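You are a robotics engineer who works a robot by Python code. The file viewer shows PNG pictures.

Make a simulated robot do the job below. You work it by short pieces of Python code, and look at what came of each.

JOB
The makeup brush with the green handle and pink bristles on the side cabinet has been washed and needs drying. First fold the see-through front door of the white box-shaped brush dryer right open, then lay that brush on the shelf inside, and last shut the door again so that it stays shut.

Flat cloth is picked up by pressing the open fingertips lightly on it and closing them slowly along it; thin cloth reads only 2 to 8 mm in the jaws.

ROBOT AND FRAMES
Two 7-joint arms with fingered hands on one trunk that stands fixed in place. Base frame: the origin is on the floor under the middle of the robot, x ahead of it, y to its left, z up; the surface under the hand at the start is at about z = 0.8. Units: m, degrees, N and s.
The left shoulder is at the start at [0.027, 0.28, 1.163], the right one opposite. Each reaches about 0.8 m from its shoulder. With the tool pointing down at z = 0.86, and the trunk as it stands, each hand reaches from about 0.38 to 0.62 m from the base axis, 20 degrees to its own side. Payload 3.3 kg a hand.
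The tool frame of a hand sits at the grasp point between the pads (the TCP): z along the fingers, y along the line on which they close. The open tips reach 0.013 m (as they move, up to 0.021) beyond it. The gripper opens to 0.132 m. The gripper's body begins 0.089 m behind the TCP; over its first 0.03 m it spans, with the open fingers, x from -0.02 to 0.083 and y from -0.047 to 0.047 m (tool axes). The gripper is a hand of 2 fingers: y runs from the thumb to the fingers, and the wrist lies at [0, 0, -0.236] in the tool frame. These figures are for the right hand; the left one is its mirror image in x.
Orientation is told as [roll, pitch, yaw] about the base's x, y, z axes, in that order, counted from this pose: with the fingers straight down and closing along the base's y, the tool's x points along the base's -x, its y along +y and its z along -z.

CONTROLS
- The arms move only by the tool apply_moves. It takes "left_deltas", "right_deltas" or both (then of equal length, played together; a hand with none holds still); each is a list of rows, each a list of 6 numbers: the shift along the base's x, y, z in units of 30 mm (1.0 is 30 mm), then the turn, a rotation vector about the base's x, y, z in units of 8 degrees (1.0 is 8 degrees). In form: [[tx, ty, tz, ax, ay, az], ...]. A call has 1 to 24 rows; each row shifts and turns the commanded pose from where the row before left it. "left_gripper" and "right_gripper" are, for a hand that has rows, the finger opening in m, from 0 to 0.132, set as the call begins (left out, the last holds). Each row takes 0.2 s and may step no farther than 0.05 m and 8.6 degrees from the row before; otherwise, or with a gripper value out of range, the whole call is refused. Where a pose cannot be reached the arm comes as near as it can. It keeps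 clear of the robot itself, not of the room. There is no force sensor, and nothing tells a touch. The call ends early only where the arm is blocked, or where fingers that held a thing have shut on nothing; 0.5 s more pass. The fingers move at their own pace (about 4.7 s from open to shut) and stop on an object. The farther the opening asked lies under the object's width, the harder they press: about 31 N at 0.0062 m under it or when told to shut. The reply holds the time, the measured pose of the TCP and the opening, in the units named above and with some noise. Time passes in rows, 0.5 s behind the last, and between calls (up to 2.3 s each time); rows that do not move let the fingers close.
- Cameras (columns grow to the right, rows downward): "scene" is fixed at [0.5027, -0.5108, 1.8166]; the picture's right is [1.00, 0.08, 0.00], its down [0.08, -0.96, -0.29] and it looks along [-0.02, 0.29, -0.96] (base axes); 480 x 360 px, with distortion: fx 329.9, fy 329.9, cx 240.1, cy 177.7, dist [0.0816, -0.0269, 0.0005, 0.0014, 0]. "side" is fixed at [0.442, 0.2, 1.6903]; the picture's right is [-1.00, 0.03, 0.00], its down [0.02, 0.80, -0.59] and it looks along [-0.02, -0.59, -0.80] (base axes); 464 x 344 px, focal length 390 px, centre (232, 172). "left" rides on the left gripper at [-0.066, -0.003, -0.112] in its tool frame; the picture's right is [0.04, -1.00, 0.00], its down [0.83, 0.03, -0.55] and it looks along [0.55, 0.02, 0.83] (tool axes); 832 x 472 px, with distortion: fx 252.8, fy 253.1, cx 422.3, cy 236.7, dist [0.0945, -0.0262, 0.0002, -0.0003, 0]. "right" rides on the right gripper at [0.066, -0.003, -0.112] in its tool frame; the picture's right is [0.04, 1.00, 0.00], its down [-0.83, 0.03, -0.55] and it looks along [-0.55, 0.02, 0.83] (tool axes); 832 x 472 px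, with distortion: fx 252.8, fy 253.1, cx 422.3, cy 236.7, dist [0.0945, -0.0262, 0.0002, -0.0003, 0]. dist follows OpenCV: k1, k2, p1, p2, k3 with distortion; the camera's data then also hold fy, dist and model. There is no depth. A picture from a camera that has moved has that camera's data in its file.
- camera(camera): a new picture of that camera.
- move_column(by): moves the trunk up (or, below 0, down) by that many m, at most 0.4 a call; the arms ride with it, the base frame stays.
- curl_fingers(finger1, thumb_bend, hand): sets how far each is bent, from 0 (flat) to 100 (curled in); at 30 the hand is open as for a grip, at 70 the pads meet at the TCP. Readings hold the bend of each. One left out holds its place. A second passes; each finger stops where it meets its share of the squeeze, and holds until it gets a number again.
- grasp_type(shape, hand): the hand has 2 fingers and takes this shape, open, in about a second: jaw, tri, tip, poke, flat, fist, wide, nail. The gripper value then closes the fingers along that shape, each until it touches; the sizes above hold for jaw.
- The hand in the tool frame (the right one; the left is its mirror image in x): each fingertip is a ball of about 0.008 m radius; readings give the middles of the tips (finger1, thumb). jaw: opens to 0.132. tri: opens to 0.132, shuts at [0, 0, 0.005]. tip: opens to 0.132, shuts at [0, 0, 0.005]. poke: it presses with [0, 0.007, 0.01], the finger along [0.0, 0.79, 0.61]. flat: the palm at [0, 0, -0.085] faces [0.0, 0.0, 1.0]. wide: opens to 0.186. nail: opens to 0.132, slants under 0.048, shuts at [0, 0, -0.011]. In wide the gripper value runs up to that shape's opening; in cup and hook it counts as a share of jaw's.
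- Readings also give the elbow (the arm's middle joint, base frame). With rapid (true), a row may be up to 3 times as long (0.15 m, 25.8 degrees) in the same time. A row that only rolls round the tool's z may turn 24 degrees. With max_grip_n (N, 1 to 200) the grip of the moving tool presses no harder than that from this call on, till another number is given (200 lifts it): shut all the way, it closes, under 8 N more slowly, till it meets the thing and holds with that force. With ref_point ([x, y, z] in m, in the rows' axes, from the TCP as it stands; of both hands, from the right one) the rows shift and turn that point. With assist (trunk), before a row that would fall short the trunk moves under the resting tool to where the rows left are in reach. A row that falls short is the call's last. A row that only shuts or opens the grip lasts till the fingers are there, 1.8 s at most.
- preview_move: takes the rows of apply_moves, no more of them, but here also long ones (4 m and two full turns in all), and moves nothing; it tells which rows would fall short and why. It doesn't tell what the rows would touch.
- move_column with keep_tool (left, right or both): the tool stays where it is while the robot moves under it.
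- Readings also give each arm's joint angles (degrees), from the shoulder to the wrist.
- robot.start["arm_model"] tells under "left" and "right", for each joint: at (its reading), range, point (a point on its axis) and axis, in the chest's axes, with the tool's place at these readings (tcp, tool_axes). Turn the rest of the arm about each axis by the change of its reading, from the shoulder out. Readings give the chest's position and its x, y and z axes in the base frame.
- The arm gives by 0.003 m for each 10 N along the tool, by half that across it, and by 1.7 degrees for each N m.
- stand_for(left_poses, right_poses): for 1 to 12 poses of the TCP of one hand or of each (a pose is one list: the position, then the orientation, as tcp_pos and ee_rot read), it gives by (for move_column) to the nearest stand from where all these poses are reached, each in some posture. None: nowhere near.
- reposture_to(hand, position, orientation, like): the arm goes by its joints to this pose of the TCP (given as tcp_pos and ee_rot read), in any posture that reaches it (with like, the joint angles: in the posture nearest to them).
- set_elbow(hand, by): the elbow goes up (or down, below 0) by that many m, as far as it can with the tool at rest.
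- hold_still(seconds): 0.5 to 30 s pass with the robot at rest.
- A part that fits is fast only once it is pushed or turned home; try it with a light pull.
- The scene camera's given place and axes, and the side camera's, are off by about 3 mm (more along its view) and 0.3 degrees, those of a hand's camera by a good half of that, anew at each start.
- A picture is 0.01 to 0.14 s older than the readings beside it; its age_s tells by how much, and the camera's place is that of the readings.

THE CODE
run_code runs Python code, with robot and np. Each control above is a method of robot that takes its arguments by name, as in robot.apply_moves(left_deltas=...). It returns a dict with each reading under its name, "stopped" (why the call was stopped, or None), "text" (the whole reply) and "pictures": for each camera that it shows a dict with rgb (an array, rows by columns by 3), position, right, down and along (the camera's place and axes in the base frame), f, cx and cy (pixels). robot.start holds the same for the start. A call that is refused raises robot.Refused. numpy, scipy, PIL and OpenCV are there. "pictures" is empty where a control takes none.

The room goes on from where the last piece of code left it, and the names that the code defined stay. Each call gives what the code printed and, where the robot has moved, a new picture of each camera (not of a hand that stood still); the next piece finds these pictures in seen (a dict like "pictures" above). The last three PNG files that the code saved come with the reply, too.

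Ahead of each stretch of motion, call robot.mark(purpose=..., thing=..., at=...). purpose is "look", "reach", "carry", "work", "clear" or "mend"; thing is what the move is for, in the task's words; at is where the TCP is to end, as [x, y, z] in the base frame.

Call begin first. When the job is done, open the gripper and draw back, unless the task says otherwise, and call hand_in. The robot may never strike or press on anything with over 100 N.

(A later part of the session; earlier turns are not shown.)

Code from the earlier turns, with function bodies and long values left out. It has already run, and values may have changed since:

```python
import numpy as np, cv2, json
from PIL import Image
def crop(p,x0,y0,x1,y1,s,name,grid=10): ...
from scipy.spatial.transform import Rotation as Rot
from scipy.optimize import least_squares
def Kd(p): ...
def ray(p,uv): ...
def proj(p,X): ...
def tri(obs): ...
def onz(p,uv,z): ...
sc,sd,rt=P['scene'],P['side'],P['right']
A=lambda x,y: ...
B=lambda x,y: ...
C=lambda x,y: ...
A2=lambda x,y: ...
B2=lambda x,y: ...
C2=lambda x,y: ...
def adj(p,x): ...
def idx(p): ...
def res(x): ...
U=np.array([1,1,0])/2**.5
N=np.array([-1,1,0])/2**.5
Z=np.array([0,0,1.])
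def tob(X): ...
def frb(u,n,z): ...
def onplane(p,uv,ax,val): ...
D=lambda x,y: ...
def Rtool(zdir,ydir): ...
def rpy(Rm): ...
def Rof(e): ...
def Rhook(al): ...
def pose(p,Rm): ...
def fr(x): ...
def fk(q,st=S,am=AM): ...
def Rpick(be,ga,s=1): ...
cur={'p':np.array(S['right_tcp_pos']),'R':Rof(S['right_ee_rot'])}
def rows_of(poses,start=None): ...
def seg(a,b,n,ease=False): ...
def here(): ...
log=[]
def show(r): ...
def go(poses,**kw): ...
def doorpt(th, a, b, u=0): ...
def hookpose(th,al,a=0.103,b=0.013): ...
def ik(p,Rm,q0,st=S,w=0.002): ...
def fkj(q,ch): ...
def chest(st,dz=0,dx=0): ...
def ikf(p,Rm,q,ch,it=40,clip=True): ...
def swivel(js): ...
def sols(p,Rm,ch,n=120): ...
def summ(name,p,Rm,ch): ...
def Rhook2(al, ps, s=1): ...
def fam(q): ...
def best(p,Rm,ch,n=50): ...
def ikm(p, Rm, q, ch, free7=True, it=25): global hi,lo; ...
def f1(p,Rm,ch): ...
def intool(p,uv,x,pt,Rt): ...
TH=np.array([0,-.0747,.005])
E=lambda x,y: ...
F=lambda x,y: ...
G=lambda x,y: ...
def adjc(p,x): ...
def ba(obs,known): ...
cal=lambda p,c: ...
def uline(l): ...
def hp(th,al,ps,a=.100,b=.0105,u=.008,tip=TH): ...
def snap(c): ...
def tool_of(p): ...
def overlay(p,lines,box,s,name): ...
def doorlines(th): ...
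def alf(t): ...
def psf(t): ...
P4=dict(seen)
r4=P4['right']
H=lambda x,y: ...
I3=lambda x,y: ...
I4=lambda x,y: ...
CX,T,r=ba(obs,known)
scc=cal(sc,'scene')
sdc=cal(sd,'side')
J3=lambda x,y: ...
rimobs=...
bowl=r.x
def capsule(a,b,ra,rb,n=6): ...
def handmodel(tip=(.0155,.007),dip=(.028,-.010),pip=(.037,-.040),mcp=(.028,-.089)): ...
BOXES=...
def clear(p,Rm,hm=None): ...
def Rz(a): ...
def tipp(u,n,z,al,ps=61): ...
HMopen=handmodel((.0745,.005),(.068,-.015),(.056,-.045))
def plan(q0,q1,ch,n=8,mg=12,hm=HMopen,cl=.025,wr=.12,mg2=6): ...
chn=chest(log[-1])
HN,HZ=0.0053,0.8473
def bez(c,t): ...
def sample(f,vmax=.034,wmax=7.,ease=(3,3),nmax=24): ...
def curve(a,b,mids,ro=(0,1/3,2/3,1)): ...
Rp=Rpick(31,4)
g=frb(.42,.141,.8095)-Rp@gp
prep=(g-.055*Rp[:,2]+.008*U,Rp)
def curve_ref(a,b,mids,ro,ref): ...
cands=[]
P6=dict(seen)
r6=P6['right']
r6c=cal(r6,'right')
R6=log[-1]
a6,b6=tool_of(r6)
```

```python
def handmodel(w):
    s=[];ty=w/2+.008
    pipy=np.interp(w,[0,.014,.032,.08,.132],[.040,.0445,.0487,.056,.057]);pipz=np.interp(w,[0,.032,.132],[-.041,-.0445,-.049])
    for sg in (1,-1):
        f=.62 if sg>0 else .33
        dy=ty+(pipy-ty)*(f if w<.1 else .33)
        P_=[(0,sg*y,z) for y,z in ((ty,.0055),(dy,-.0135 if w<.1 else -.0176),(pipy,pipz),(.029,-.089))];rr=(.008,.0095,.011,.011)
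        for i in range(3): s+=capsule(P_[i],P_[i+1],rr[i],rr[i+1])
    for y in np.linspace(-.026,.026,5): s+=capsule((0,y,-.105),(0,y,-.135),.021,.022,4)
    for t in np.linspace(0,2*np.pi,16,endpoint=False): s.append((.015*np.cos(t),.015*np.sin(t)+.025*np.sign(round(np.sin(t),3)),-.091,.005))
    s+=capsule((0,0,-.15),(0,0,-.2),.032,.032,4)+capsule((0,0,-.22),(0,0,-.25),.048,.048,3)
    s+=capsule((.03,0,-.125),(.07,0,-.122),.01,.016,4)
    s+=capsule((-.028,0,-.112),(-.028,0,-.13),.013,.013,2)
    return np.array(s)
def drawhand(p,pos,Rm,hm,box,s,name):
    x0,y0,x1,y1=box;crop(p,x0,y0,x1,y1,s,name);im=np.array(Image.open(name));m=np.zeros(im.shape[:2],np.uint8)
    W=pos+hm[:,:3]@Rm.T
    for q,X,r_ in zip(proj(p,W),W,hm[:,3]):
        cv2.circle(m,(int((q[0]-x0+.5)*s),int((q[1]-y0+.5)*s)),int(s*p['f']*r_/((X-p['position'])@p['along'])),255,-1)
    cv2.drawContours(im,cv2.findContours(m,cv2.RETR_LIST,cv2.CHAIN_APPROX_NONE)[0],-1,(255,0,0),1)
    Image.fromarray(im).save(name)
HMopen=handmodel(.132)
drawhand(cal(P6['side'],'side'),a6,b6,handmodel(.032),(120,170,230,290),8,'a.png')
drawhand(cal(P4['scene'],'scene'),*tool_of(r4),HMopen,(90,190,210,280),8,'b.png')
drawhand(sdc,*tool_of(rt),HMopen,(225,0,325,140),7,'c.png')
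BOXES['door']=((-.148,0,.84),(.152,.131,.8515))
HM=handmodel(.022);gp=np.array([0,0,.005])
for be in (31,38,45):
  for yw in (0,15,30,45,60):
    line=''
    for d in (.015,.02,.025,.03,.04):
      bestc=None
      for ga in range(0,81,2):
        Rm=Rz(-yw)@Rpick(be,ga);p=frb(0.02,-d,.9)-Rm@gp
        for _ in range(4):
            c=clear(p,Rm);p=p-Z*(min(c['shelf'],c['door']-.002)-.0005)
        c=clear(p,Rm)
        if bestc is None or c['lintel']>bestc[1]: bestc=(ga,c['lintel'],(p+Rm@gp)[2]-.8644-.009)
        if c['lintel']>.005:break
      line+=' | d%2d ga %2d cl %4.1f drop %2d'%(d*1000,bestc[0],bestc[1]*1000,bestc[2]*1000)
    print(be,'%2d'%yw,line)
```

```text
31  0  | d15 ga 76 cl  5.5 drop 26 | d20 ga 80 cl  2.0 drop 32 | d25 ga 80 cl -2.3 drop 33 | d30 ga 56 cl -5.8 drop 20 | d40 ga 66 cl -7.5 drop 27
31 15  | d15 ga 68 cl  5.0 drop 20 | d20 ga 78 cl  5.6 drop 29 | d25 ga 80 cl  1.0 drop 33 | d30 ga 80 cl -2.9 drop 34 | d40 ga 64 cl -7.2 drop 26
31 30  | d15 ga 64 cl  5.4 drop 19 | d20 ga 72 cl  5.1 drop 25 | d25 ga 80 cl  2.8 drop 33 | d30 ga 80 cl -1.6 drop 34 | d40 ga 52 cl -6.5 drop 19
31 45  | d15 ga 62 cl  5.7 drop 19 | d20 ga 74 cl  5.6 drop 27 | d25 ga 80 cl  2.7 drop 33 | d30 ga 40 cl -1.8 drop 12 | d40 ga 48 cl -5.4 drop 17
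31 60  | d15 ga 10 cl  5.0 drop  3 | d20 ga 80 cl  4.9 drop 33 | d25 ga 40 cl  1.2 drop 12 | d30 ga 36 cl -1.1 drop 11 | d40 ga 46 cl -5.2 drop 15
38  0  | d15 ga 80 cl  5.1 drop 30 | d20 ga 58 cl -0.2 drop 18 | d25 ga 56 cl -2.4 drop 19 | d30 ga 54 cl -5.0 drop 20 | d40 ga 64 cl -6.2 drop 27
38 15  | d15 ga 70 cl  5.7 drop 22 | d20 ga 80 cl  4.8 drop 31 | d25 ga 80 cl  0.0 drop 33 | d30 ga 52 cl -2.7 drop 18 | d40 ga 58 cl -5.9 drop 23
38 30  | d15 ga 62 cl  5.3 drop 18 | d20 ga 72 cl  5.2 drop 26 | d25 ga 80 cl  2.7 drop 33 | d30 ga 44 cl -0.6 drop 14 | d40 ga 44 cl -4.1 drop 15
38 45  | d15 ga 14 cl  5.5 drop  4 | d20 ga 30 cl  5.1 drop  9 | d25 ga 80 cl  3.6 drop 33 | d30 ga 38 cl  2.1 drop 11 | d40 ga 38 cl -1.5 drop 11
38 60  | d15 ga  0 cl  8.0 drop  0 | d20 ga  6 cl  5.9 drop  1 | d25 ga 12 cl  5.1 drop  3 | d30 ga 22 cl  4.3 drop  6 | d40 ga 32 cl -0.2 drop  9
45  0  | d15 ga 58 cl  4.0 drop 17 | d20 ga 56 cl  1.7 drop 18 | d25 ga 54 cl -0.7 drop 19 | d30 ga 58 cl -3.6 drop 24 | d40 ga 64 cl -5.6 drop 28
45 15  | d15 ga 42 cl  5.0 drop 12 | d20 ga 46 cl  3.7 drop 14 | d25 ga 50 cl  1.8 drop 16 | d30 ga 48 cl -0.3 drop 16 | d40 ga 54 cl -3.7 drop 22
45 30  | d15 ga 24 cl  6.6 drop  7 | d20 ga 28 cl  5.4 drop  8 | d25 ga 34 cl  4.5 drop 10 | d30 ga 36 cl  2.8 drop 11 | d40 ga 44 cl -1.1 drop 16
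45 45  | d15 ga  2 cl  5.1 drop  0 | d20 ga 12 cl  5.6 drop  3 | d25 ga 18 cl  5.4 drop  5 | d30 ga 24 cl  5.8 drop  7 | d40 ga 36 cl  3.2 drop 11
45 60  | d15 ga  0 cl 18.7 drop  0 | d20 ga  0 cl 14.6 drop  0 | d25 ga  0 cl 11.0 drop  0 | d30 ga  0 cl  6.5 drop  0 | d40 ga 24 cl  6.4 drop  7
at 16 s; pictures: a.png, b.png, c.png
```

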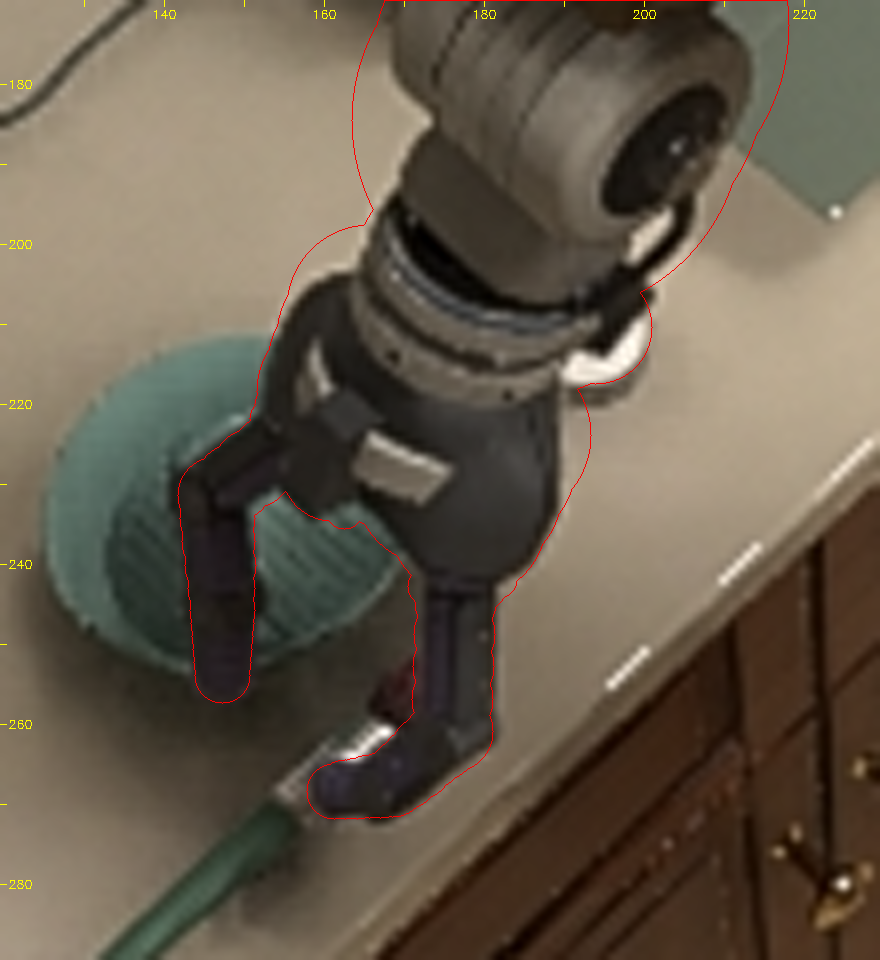

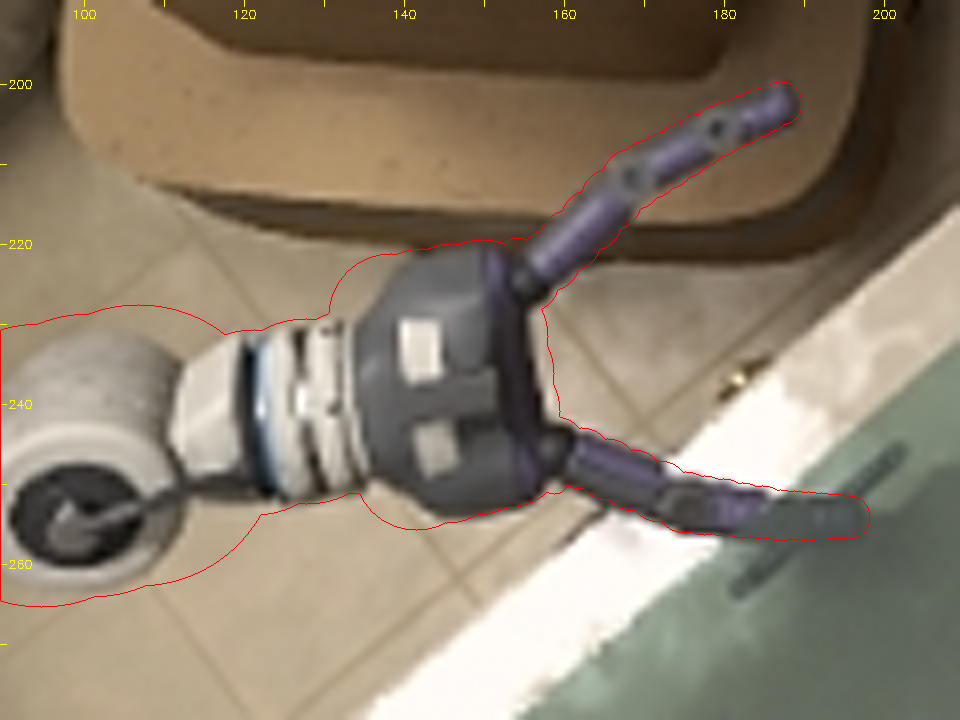

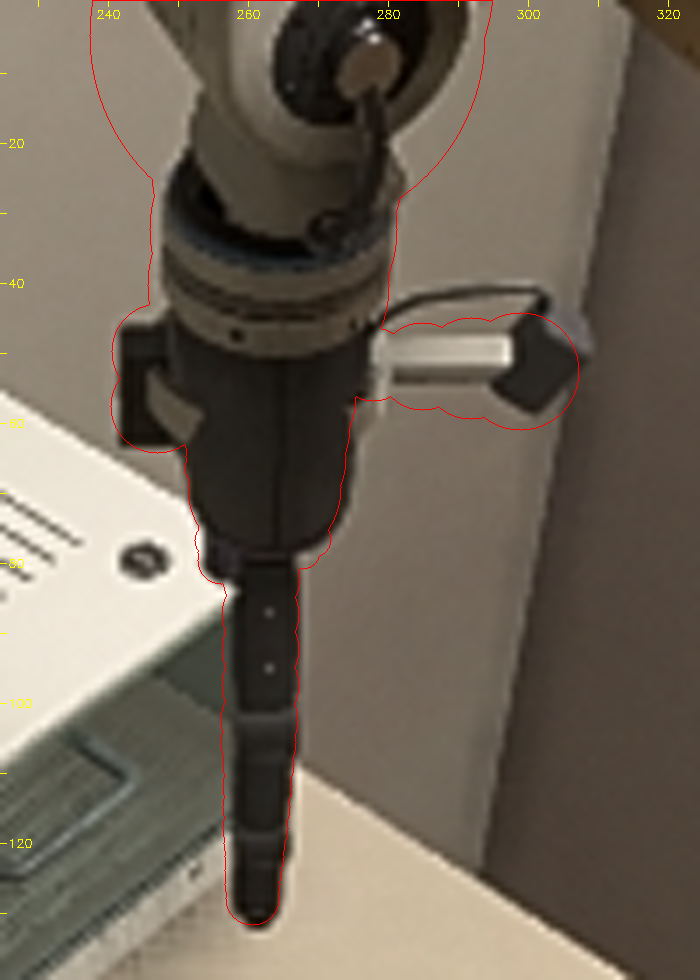

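```python
K6=lambda x,y:(320+x/4-.5,y/4-.5)
rimobs=rimobs[:3]+[(r6c,[K6(*p) for p in [(202,430),(150,575),(60,645),(0,657),(170,210)]]+[(250,156),(200,132)])]
r=least_squares(fr,[.34,.06,.83,.057]);print('bowl',r.x,np.abs(r.fun).max());bowl=r.x
rim=np.array([[bowl[0]+bowl[3]*np.cos(t),bowl[1]+bowl[3]*np.sin(t),.8335] for t in np.linspace(0,2*np.pi,180)])
for y,xl,xr in ((210,308,522),(400,354,461),(570,356,442),(640,358,437),(720,362,427),(800,368,414),(880,374,399)):
    z=.809;pl=tob(onz(r6c,K6(xl,y),z));pr=tob(onz(r6c,K6(xr,y+(xr-xl)*.04),z));print('u %.3f n %.4f dia %.4f'%(pl[0],(pl[1]+pr[1])/2,pr[1]-pl[1]))
print('tip',tob(onz(r6c,K6(420,25),.808)))
def bowlclear(p,Rm,hm):
    c=tob(p+hm[:,:3]@Rm.T);return (np.linalg.norm(c[:,None]-rim[None],axis=2).min(1)-hm[:,3]).min(),(c[:,2]-hm[:,3]).min()-.8,(c[-6:,2]-hm[-6:,3]).min()-.8
h28=handmodel(.026)
for be in (40,45,50,54):
    for ga in (4,8,12):
        print(be,ga,[(ug,np.round(np.array(bowlclear(frb(ug,.141,.8105)-Rpick(be,ga)@gp,Rpick(be,ga),h28))*1000).astype(int).tolist()) for ug in (.41,.42,.43,.44)])
def placepose(be,yw,ga,d,ug,u0=.04,pitch=None):
    pit=0 if pitch is None else pitch
    for _ in range(2):
        Rm=Rz(-yw)@Rot.from_rotvec(-N*np.radians(pit)).as_matrix()@Rpick(be,ga);p=frb(u0,-d,.9)-Rm@gp
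        for _ in range(4):
            c=clear(p,Rm);p=p-Z*(min(c['shelf'],c['door']-.002)-.0005)
        drop=(p+Rm@gp)[2]-.8644-.009
        if pitch is None: pit=np.degrees(np.arcsin(drop/(ug-.338)))
    return p,Rm,drop,clear(p,Rm)
for ug in (.42,.435):
  for be in (45,50,54):
    line=''
    for yw in (10,20,30,40,48):
        d=(ug-.338)*np.sin(np.radians(yw))+.016
        bestc=None
        for ga in range(0,70,3):
            p,Rm,drop,c=placepose(be,yw,ga,d,ug)
            if bestc is None or c['lintel']>bestc[1]: bestc=(ga,c['lintel'],drop)
            if c['lintel']>.005:break
        line+=' | yw%2d d%2d ga %2d cl %4.1f drop %2d'%(yw,d*1000,bestc[0],bestc[1]*1000,bestc[2]*1000)
    print(ug,be,line)
```

```text
bowl [0.3402 0.0606 0.8311 0.0576] 0.0023273458870646593
u 0.338 n 0.1412 dia 0.0245
u 0.361 n 0.1412 dia 0.0145
u 0.390 n 0.1410 dia 0.0140
u 0.406 n 0.1412 dia 0.0141
u 0.428 n 0.1413 dia 0.0129
u 0.455 n 0.1413 dia 0.0103
u 0.491 n 0.1411 dia 0.0064
tip [0.3215 0.1409 0.808 ]
40 4 [(0.41, [-1, 1, 47]), (0.42, [4, 1, 47]), (0.43, [10, 1, 47]), (0.44, [15, 1, 47])]
40 8 [(0.41, [2, -1, 46]), (0.42, [7, -1, 46]), (0.43, [13, -1, 46]), (0.44, [19, -1, 46])]
40 12 [(0.41, [5, -2, 46]), (0.42, [10, -2, 46]), (0.43, [16, -2, 46]), (0.44, [22, -2, 46])]
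45 4 [(0.41, [-4, 1, 35]), (0.42, [1, 1, 35]), (0.43, [6, 1, 35]), (0.44, [11, 1, 35])]
45 8 [(0.41, [-1, -1, 34]), (0.42, [4, -1, 34]), (0.43, [9, -1, 34]), (0.44, [14, -1, 34])]
45 12 [(0.41, [2, -2, 34]), (0.42, [7, -2, 34]), (0.43, [12, -2, 34]), (0.44, [18, -2, 34])]
50 4 [(0.41, [-7, 1, 22]), (0.42, [-2, 1, 22]), (0.43, [2, 1, 22]), (0.44, [7, 1, 22])]
50 8 [(0.41, [-4, -1, 22]), (0.42, [1, -1, 22]), (0.43, [5, -1, 22]), (0.44, [10, -1, 22])]
50 12 [(0.41, [-1, -2, 22]), (0.42, [4, -2, 22]), (0.43, [8, -2, 22]), (0.44, [13, -2, 22])]
54 4 [(0.41, [-9, 1, 12]), (0.42, [-5, 1, 12]), (0.43, [-1, 1, 12]), (0.44, [4, 1, 12])]
54 8 [(0.41, [-6, -1, 12]), (0.42, [-2, -1, 12]), (0.43, [2, -1, 12]), (0.44, [7, -1, 12])]
54 12 [(0.41, [-3, -2, 12]), (0.42, [1, -2, 12]), (0.43, [5, -2, 12]), (0.44, [10, -2, 12])]
0.42 45  | yw10 d30 ga 45 cl  5.4 drop 17 | yw20 d44 ga 48 cl  7.5 drop 21 | yw30 d56 ga 48 cl  5.9 drop 21 | yw40 d68 ga 51 cl  6.0 drop 25 | yw48 d76 ga 54 cl  4.6 drop 28
0.42 50  | yw10 d30 ga 45 cl  6.8 drop 18 | yw20 d44 ga 45 cl  7.5 drop 20 | yw30 d56 ga 45 cl  7.2 drop 20 | yw40 d68 ga 45 cl  6.3 drop 21 | yw48 d76 ga 45 cl  5.6 drop 21
0.42 54  | yw10 d30 ga 42 cl  5.7 drop 17 | yw20 d44 ga 42 cl  7.0 drop 19 | yw30 d56 ga 42 cl  7.4 drop 20 | yw40 d68 ga 39 cl  5.1 drop 17 | yw48 d76 ga 39 cl  5.0 drop 17
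0.435 45  | yw10 d32 ga 48 cl  5.1 drop 19 | yw20 d49 ga 54 cl  5.3 drop 25 | yw30 d64 ga 54 cl  3.3 drop 27 | yw40 d78 ga 57 cl  1.5 drop 30 | yw48 d88 ga 57 cl  0.8 drop 30
0.435 50  | yw10 d32 ga 48 cl  6.1 drop 21 | yw20 d49 ga 51 cl  6.6 drop 25 | yw30 d64 ga 51 cl  4.1 drop 26 | yw40 d78 ga 54 cl  3.4 drop 30 | yw48 d88 ga 54 cl  1.9 drop 30
0.435 54  | yw10 d32 ga 45 cl  5.0 drop 19 | yw20 d49 ga 48 cl  6.4 drop 24 | yw30 d64 ga 51 cl  5.9 drop 29 | yw40 d78 ga 51 cl  4.4 drop 29 | yw48 d88 ga 54 cl  4.1 drop 32
at 16 s; pictures: none, as the robot has not moved
```

```python
from scipy.optimize import minimize
def ppose(be,x,u0=.04):
    yw,ga,pit,d,z=x
    Rb=Rz(-yw)@Rot.from_rotvec(-N*np.radians(pit)).as_matrix()
    Rm=Rb@Rpick(be,ga);G_=frb(u0,-d/1000,.8644+z/1000)
    return G_-Rm@gp,Rm,G_,Rb@U
def solve(be,ug,cl=4,headn=-.017,hm=None):
    def cons(x):
        p,Rm,G_,ax=ppose(be,x);c=clear(p,Rm,hm)
        hd=tob(G_+ax*(.338-ug));en=tob(G_+ax*(.498-ug))
        return 1000*np.array([c['lintel']-cl/1000,c['shelf']-.0005,c['door']-.003,headn-hd[1],hd[2]-.8644-.008,en[2]-.8644-.003,en[1]+.14,-.01-en[1]])
    bst=None
    for x0 in ([10,45,5,30,25],[25,40,0,50,22],[40,35,0,70,20],[0,55,5,20,26]):
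        r=minimize(lambda x:x[4]+(.4-ug)*1000*np.sin(np.radians(x[2])),x0,constraints={'type':'ineq','fun':cons},method='SLSQP',options={'maxiter':80,'eps':1e-3})
        if cons(r.x).min()>-.3 and (bst is None or r.fun<bst.fun): bst=r
    return bst
for headn in (-.017,-.008):
  for ug in (.41,.425):
    for be in (35,40,45,50,54):
        b=solve(be,ug,headn=headn);print(headn,ug,be,None if b is None else (b.x.round(1),'COM drop %.1f'%(b.fun-8)))
```

```text
-0.017 0.41 35 (array([-2.5, 43.1, 10.4, 13.9, 21. ]), 'COM drop 11.2')
-0.017 0.41 40 (array([-2.5, 43.3, 10.4, 13.9, 21. ]), 'COM drop 11.2')
-0.017 0.41 45 (array([-2.5, 43.1, 10.4, 13.8, 21. ]), 'COM drop 11.2')
-0.017 0.41 50 (array([-2.5, 42.5, 10. , 13.8, 20.7]), 'COM drop 11.0')
-0.017 0.41 54 (array([50.9, 25.7,  7.8, 72.3, 17.8]), 'COM drop 8.5')
-0.017 0.425 35 (array([-2.5, 43.2,  8.5, 13.2, 20.9]), 'COM drop 9.2')
-0.017 0.425 40 (array([-2.5, 43.7,  8.6, 13.2, 21. ]), 'COM drop 9.3')
-0.017 0.425 45 (array([-2.5, 44.2,  8.7, 13.2, 21.1]), 'COM drop 9.4')
-0.017 0.425 50 (array([-2.5, 43.6,  8.5, 13.2, 20.9]), 'COM drop 9.2')
-0.017 0.425 54 (array([-2.5, 45. ,  7. , 13.2, 21.4]), 'COM drop 10.4')
-0.008 0.41 35 (array([ 0.7, 37.5,  1.6,  8.9, 10. ]), 'COM drop 1.7')
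-0.008 0.41 40 (array([ 1. , 38. ,  2.4,  9.2, 11. ]), 'COM drop 2.6')
-0.008 0.41 45 (array([ 0.9, 38.5,  3.6,  9.2, 12.5]), 'COM drop 3.9')
-0.008 0.41 50 (array([ 1.1, 38. ,  4.3,  9.4, 13.4]), 'COM drop 4.6')
-0.008 0.41 54 (array([ 1.4, 37.3,  4.7,  9.7, 13.9]), 'COM drop 5.1')
-0.008 0.425 35 (array([-70.7, -54.5,  -1.8, 208.9,   5.3]), 'COM drop -1.9')
-0.008 0.425 40 (array([ 0.7, 38.2,  2.1,  9.1, 11.1]), 'COM drop 2.2')
-0.008 0.425 45 (array([ 0.7, 39. ,  3.4,  9.1, 13.2]), 'COM drop 3.7')
-0.008 0.425 50 (array([ 0.8, 38.7,  3.8,  9.3, 13.7]), 'COM drop 4.1')
-0.008 0.425 54 (array([ 1. , 38.3,  4.2,  9.6, 14.4]), 'COM drop 4.6')
at 16 s; pictures: none, as the robot has not moved
```

```python
cur['p'],cur['R']=a6.copy(),Rof(R6['right_ee_rot'])
BE=34;UG=.415
Rp=Rpick(BE,3);g=frb(UG,.1412,.8098)-Rp@gp
print(np.array(bowlclear(g,Rp,handmodel(.028)))*1000)
near=(g-.02*Rp[:,2]+.004*U,Rp)
path=seg(here(),near,6,True)
w=np.array([2,3,3,2.5,1.5,.7]);w/=w.sum()
lrows=[[0.0,float(.07*x/.03),0.0,0,0,0] for x in w]
pv=robot.preview_move(right_deltas=rows_of(path+[(g,Rp)]),left_deltas=lrows+[[0]*6]);print(pv['text'])
if 'fall short' not in pv['text']:
    robot.mark(purpose='reach',thing='makeup brush with the green handle and pink bristles',at=list(map(float,g)))
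    r=go(path,left_deltas=lrows,right_gripper=.028);print(r['left_tcp_pos'],r['left_joint angles'])
```

```text
[ 3.5521  0.2347 59.8536]
every row is in reach
left fingertips at the last pose, as now bent (base frame): [[0.281, 0.114, 1.177], [0.281, -0.035, 1.177]]
right fingertips at the last pose, as now bent (base frame): [[0.614, -0.128, 0.809], [0.648, -0.162, 0.812]]
stopped None t 18.5 tcp box [0.4036 0.1424 0.8306] cmd [0.405  0.1423 0.8305] rot [-4.0, -33.7, 47.2] [ -3.6 -33.9  47. ] w 0.0283
 q [95.9, -17.9, 131.5, 48.5, 52.7, -4.9, 95.3] elbow [0.3123, -0.2096, 1.167] tips [[-0.0005, 0.0224, 0.0047], [-0.0008, -0.0216, 0.0046]] bend [62.0, 61.0] chest [0.0115, -0.0007, 1.1646]
[0.2803, 0.0406, 1.1825] [163.8, -5.9, -112.6, 83.8, -67.2, 74.1, -89.6]
at 18 s; pictures: scene, right, left, side
```

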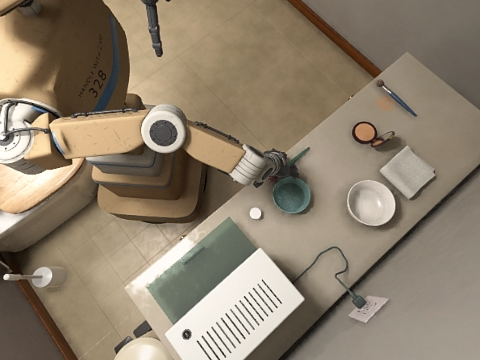

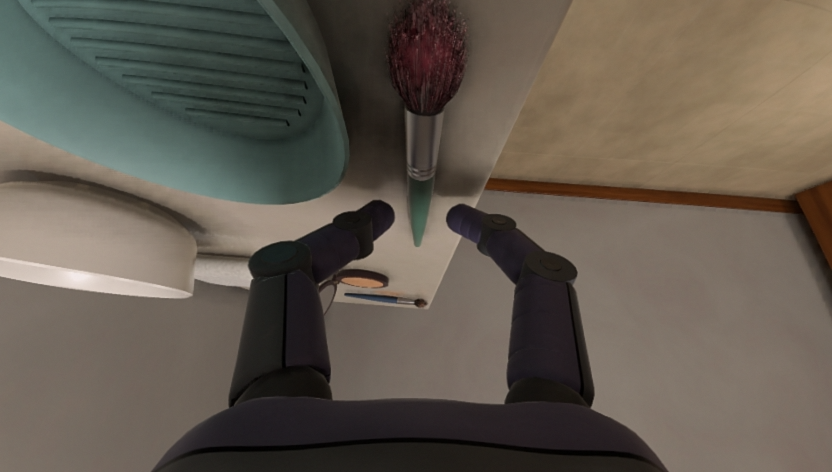

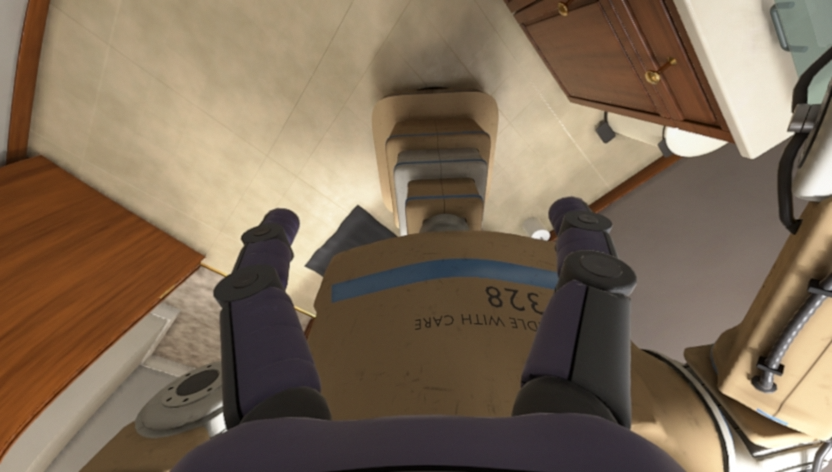

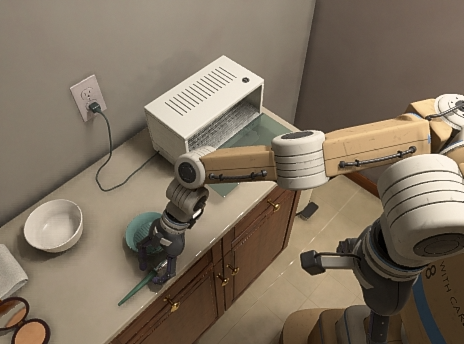

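```python
P7=dict(seen);r7=P7['right'];r7['cam']='right';r7c=cal(r7,'right')
a7,b7=tool_of(r7);print(tob(a7),rpy(b7),tob(cur['p']),tob(r7c['position']))
overlay(r7c,[[T['bristle'],T['ferrule/handle'],T['handle end'],frb(UG,.1412,.8085)]],(320,60,520,270),5,'b.png')
print(tob(tri([(r6c,K6(386,884)),(r7c,(417.5,244)),(scc,A2(692,127)),(sdc,B2(112,880))])[0]))
```

```text
[0.4054 0.142  0.8302] [ -3.9276 -33.7973  47.206 ] [0.405  0.1423 0.8305] [0.2845 0.1443 0.8887]
[0.4976 0.1412 0.8067]
at 18 s; pictures: b.png
```

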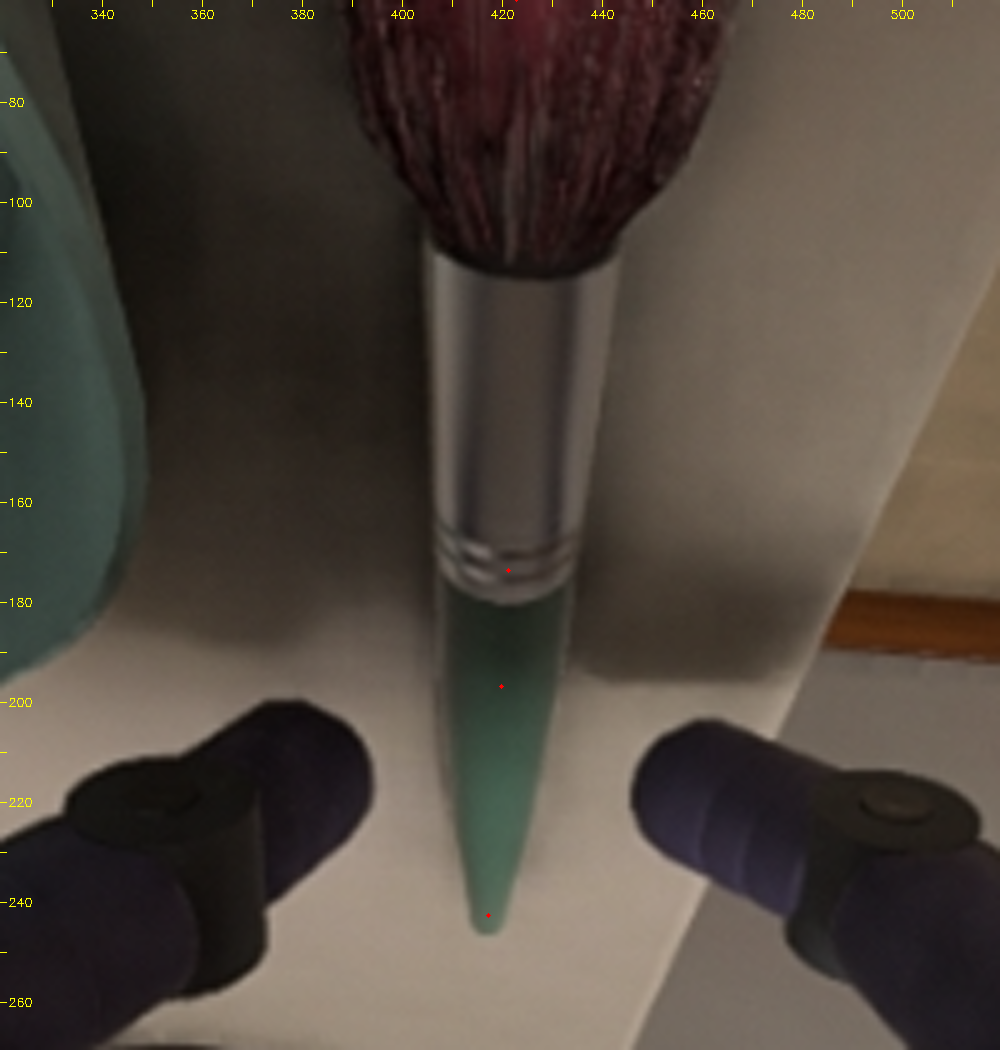

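```python
UG=.417
Rp=Rpick(BE,2);g=frb(UG,.1412,.8088)-Rp@gp
print(np.array(bowlclear(g,Rp,handmodel(.028)))*1000)
robot.mark(purpose='reach',thing='makeup brush with the green handle and pink bristles',at=list(map(float,g)))
r=go(seg(here(),(g,Rp),3,True))
if not r['stopped']:
    r=go([(g,Rp)],right_gripper=0.0,max_grip_n=10)
```

```text
[ 3.5696 -0.3821 58.904 ]
stopped None t 19.4 tcp box [0.4123 0.1405 0.8151] cmd [0.4142 0.1413 0.8129] rot [-2.5, -33.9, 46.6] [ -2.4 -34.   46.3] w 0.0284
 q [90.4, -14.5, 128.0, 36.5, 53.1, -3.7, 102.4] elbow [0.3145, -0.2282, 1.1404] tips [[-0.0005, 0.0224, 0.0047], [0.0003, -0.0232, 0.0044]] bend [62.0, 61.0] chest [0.011, -0.0008, 1.1639]
stopped None t 21.1 tcp box [0.4132 0.1409 0.8139] cmd [0.4142 0.1413 0.8129] rot [-2.5, -33.8, 46.4] [ -2.4 -34.   46.3] w 0.0112
 q [90.4, -14.5, 128.1, 36.6, 53.0, -3.7, 102.3] elbow [0.3143, -0.2328, 1.1373] tips [[-0.0002, 0.015, 0.0058], [-0.0005, -0.01, 0.0042]] bend [66.0, 68.0] chest [0.0112, -0.0008, 1.1639]
at 21 s; pictures: scene, right, side
```

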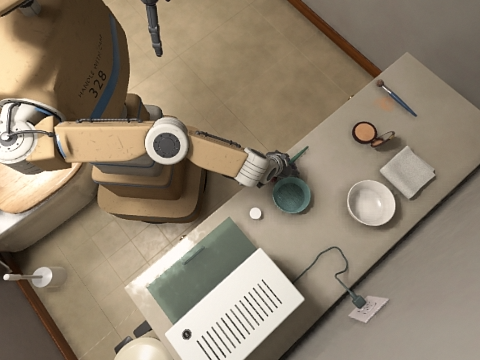

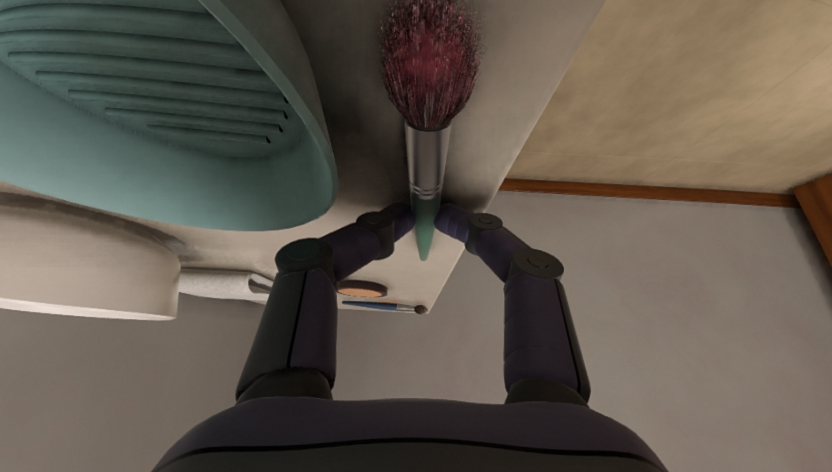

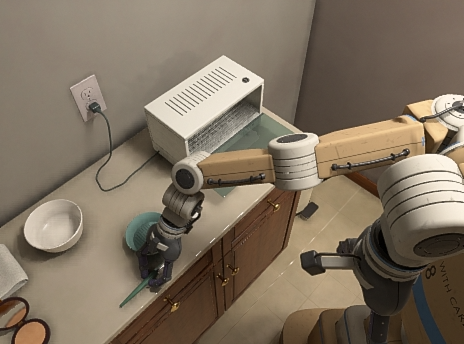

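```python
P8=dict(seen);r8=P8['right'];r8['cam']='right';r8c=cal(r8,'right')
a8,b8=tool_of(r8);print(tob(a8),rpy(b8),tob(a8+np.array(log[-1]['right_fingertips'])@b8.T))
overlay(r8c,[[T['bristle'],T['ferrule/handle'],T['handle end'],frb(UG,.1412,.8085)],a8+np.array(log[-1]['right_fingertips'])@b8.T],(330,90,530,280),5,'b.png')
h13=handmodel(.013)
U0=.02
Rq=Rpick(BE,42);preq=(frb(U0,.035,.893)-Rq@gp,Rq)
lift=[(g+Z*dz,Rp) for dz in (.005,.014)]
f=curve_ref(lift[-1],preq,[frb(.42,.145,.90),frb(.33,.14,.90),frb(.05,.10,.895)],(0,0,.2,1,1),gp)
carry=lift+sample(f,ease=(2,3))
pv=robot.preview_move(right_deltas=rows_of(carry+[(frb(U0,-.01,.876)-Rq@gp,Rq)]));print(len(carry),pv['text'])
BX=BOXES.pop('brush');BB=BOXES.pop('bowl')
q=np.array(log[-1]['right_joint angles'])
for w in carry:
    s=ikm(*w,q,chn)
    if s:q=s[1]
    print(tob(w[0]+w[1]@gp),round(bowlclear(*w,h13)[0],3),round(min(clear(*w,h13).values()),3),s and (int(s[0]),s[1].round(0)))
```

```text
[0.4148 0.1405 0.8125] [ -2.5202 -33.9543  46.436 ] [[0.4182 0.1554 0.8073]
 [0.4176 0.1304 0.8097]]
17 right hand would fall short: row 5 (row 5: the arm would meet the robot's body; short by 0.022 m and 2.0 degrees; another posture of the arm reaches the last pose; with assist the robot looks for a place from which the rows are in reach)
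right fingertips at the last pose, as now bent (base frame): [[0.451, -0.523, 0.867], [0.463, -0.536, 0.884]]
[0.417  0.1412 0.8138] 0.008 0.005 (10, array([ 91., -12., 136.,  34.,  51.,   3.,  99.]))
[0.417  0.1412 0.8228] 0.015 0.014 (10, array([ 93., -13., 137.,  37.,  51.,   3.,  97.]))
[0.4157 0.1419 0.8395] 0.027 0.031 (9, array([ 96., -14., 138.,  42.,  52.,   3.,  95.]))
[0.3973 0.1415 0.8666] 0.037 0.057 (5, array([105., -17., 140.,  58.,  51.,   0.,  87.]))
[0.3669 0.1388 0.8803] 0.042 0.07 (3, array([112., -19., 142.,  73.,  50.,  -4.,  77.]))
[0.3343 0.1348 0.8873] 0.048 0.076 (3, array([116., -20., 144.,  85.,  49.,  -9.,  68.]))
[0.3012 0.1301 0.8912] 0.054 0.079 (3, array([119., -20., 143.,  94.,  49., -14.,  59.]))
[0.2682 0.1247 0.8935] 0.063 0.073 (4, array([121., -19., 143., 102.,  50., -19.,  51.]))
[0.2351 0.1186 0.8948] 0.079 0.067 (6, array([121., -17., 140., 109.,  52., -24.,  42.]))
[0.2022 0.1119 0.8955] 0.101 0.052 (8, array([121., -14., 138., 115.,  55., -29.,  32.]))
[0.1694 0.1043 0.8957] 0.126 0.033 (12, array([119., -10., 134., 119.,  61., -33.,  21.]))
[0.1369 0.0957 0.8956] 0.152 0.028 (15, array([117.,  -5., 131., 123.,  68., -36.,   9.]))
[0.1048 0.0857 0.8952] 0.18 0.027 (14, array([119.,   5., 133., 125.,  70., -37.,  -5.]))
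[0.0734 0.0738 0.8946] 0.208 0.026 (13, array([120.,  15., 134., 125.,  71., -36., -18.]))
[0.0436 0.0584 0.8939] 0.236 0.023 (12, array([122.,  25., 134., 123.,  71., -34., -27.]))
[0.0262 0.0442 0.8933] 0.253 0.022 (13, array([122.,  29., 133., 120.,  71., -32., -28.]))
[0.02  0.035 0.893] 0.259 0.02 (14, array([123.,  30., 133., 118.,  70., -31., -27.]))
at 21 s; pictures: scene, side, b.png
```

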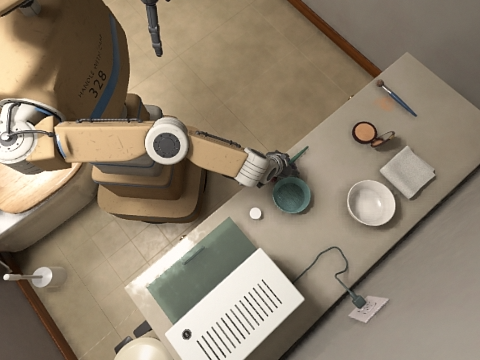

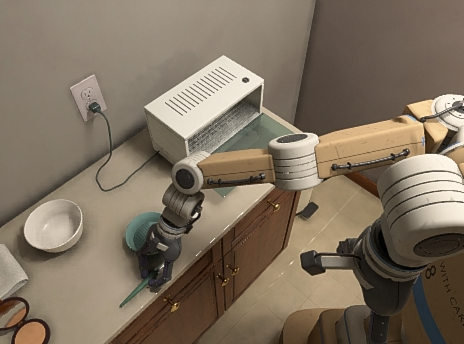

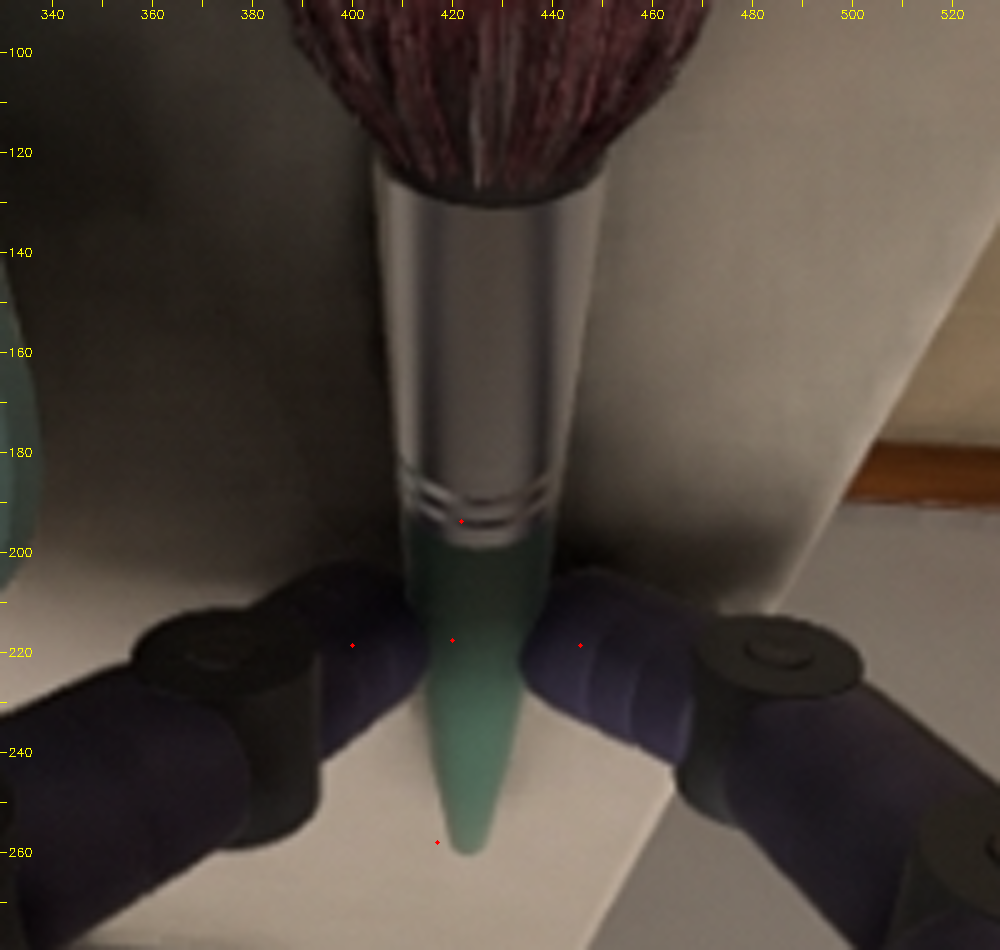

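```python
f=curve_ref(lift[-1],preq,[frb(.425,.135,.895),frb(.33,.07,.905),frb(.05,.085,.895)],(0,0,.1,1,1),gp)
carry=lift+sample(f,ease=(2,3))
pv=robot.preview_move(right_deltas=rows_of(carry+[(frb(U0,-.01,.876)-Rq@gp,Rq)]));print(len(carry),pv['text'])
for w in carry: print(tob(w[0]+w[1]@gp),round(bowlclear(*w,h13)[0],3),round(min(clear(*w,h13).values()),3))
if 'fall short' not in pv['text']:
    robot.mark(purpose='carry',thing='makeup brush with the green handle and pink bristles',at=list(map(float,frb(U0,-.012,.88)-Rq@gp)))
    r=go(carry)
```

```text
17 every row is in reach
right fingertips at the last pose, as now bent (base frame): [[0.451, -0.523, 0.867], [0.463, -0.536, 0.884]]
[0.417  0.1412 0.8138] 0.008 0.005
[0.417  0.1412 0.8228] 0.015 0.014
[0.4166 0.1385 0.8391] 0.025 0.03
[0.3999 0.1275 0.8648] 0.031 0.056
[0.3719 0.1165 0.8786] 0.038 0.069
[0.3409 0.1074 0.8862] 0.042 0.076
[0.3088 0.0999 0.8908] 0.046 0.079
[0.2763 0.0934 0.8937] 0.052 0.072
[0.2436 0.0878 0.8954] 0.066 0.064
[0.2108 0.0826 0.8963] 0.087 0.055
[0.1779 0.0777 0.8967] 0.113 0.038
[0.145  0.0728 0.8966] 0.142 0.03
[0.1122 0.0675 0.8961] 0.171 0.028
[0.0796 0.0612 0.8953] 0.202 0.027
[0.0476 0.0525 0.8943] 0.232 0.024
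[0.0277 0.0428 0.8934] 0.252 0.022
[0.02  0.035 0.893] 0.259 0.02
stopped None t 25.9 tcp box [0.0172 0.0374 0.8969] cmd [0.0172 0.0378 0.8961] rot [-47.3, -24.3, 69.1] [-47.4 -24.6  69.3] w 0.0085
 q [123.1, 30.0, 132.5, 118.8, 70.2, -30.7, -28.7] elbow [0.2433, -0.4446, 1.2722] tips [[-0.0002, 0.015, 0.0058], [0.0, -0.0109, 0.0043]] bend [66.0, 69.0] chest [0.012, -0.0017, 1.1646]
at 26 s; pictures: scene, right, side
```

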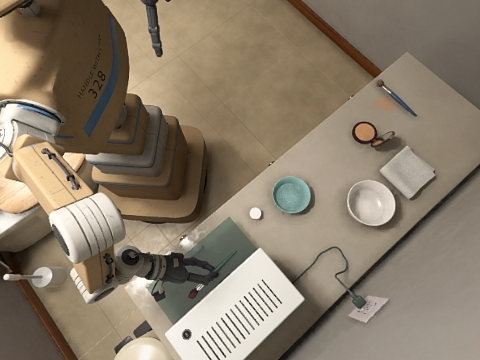

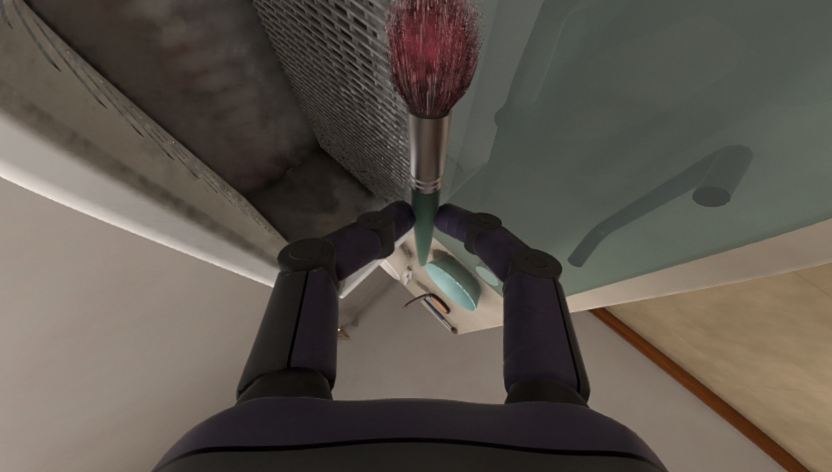

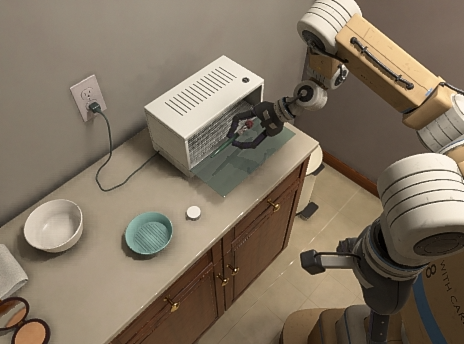

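```python
P9=dict(seen);r9=P9['right'];r9['cam']='right';r9c=cal(r9,'right')
a9,b9=tool_of(r9);print(tob(a9),rpy(b9),tob(r9c['position']))
def bright(p,gam=.6):
    q=dict(p);q['rgb']=(255*(p['rgb']/255.)**gam).astype(np.uint8);return q
us=np.linspace(-.1,.14,13)
boxl=[[frb(u,-.003,.8644) for u in us],[frb(u,0,.9637) for u in us],[frb(u,0,.9735) for u in us],[frb(u,HN,HZ) for u in us],[frb(u,-.15,.8644) for u in us]]
overlay(bright(r9c),boxl,(230,0,560,310),4,'a.png')
overlay(bright(r9c,.9),boxl,(0,0,832,472),2,'b.png')
crop(bright(P9['side'],.8),180,80,300,200,8,'c.png')
```

```text
[0.0183 0.0373 0.8957] [-47.2575 -24.334   69.2894] [-0.1025  0.0755  0.9402]
at 26 s; pictures: a.png, b.png, c.png
```

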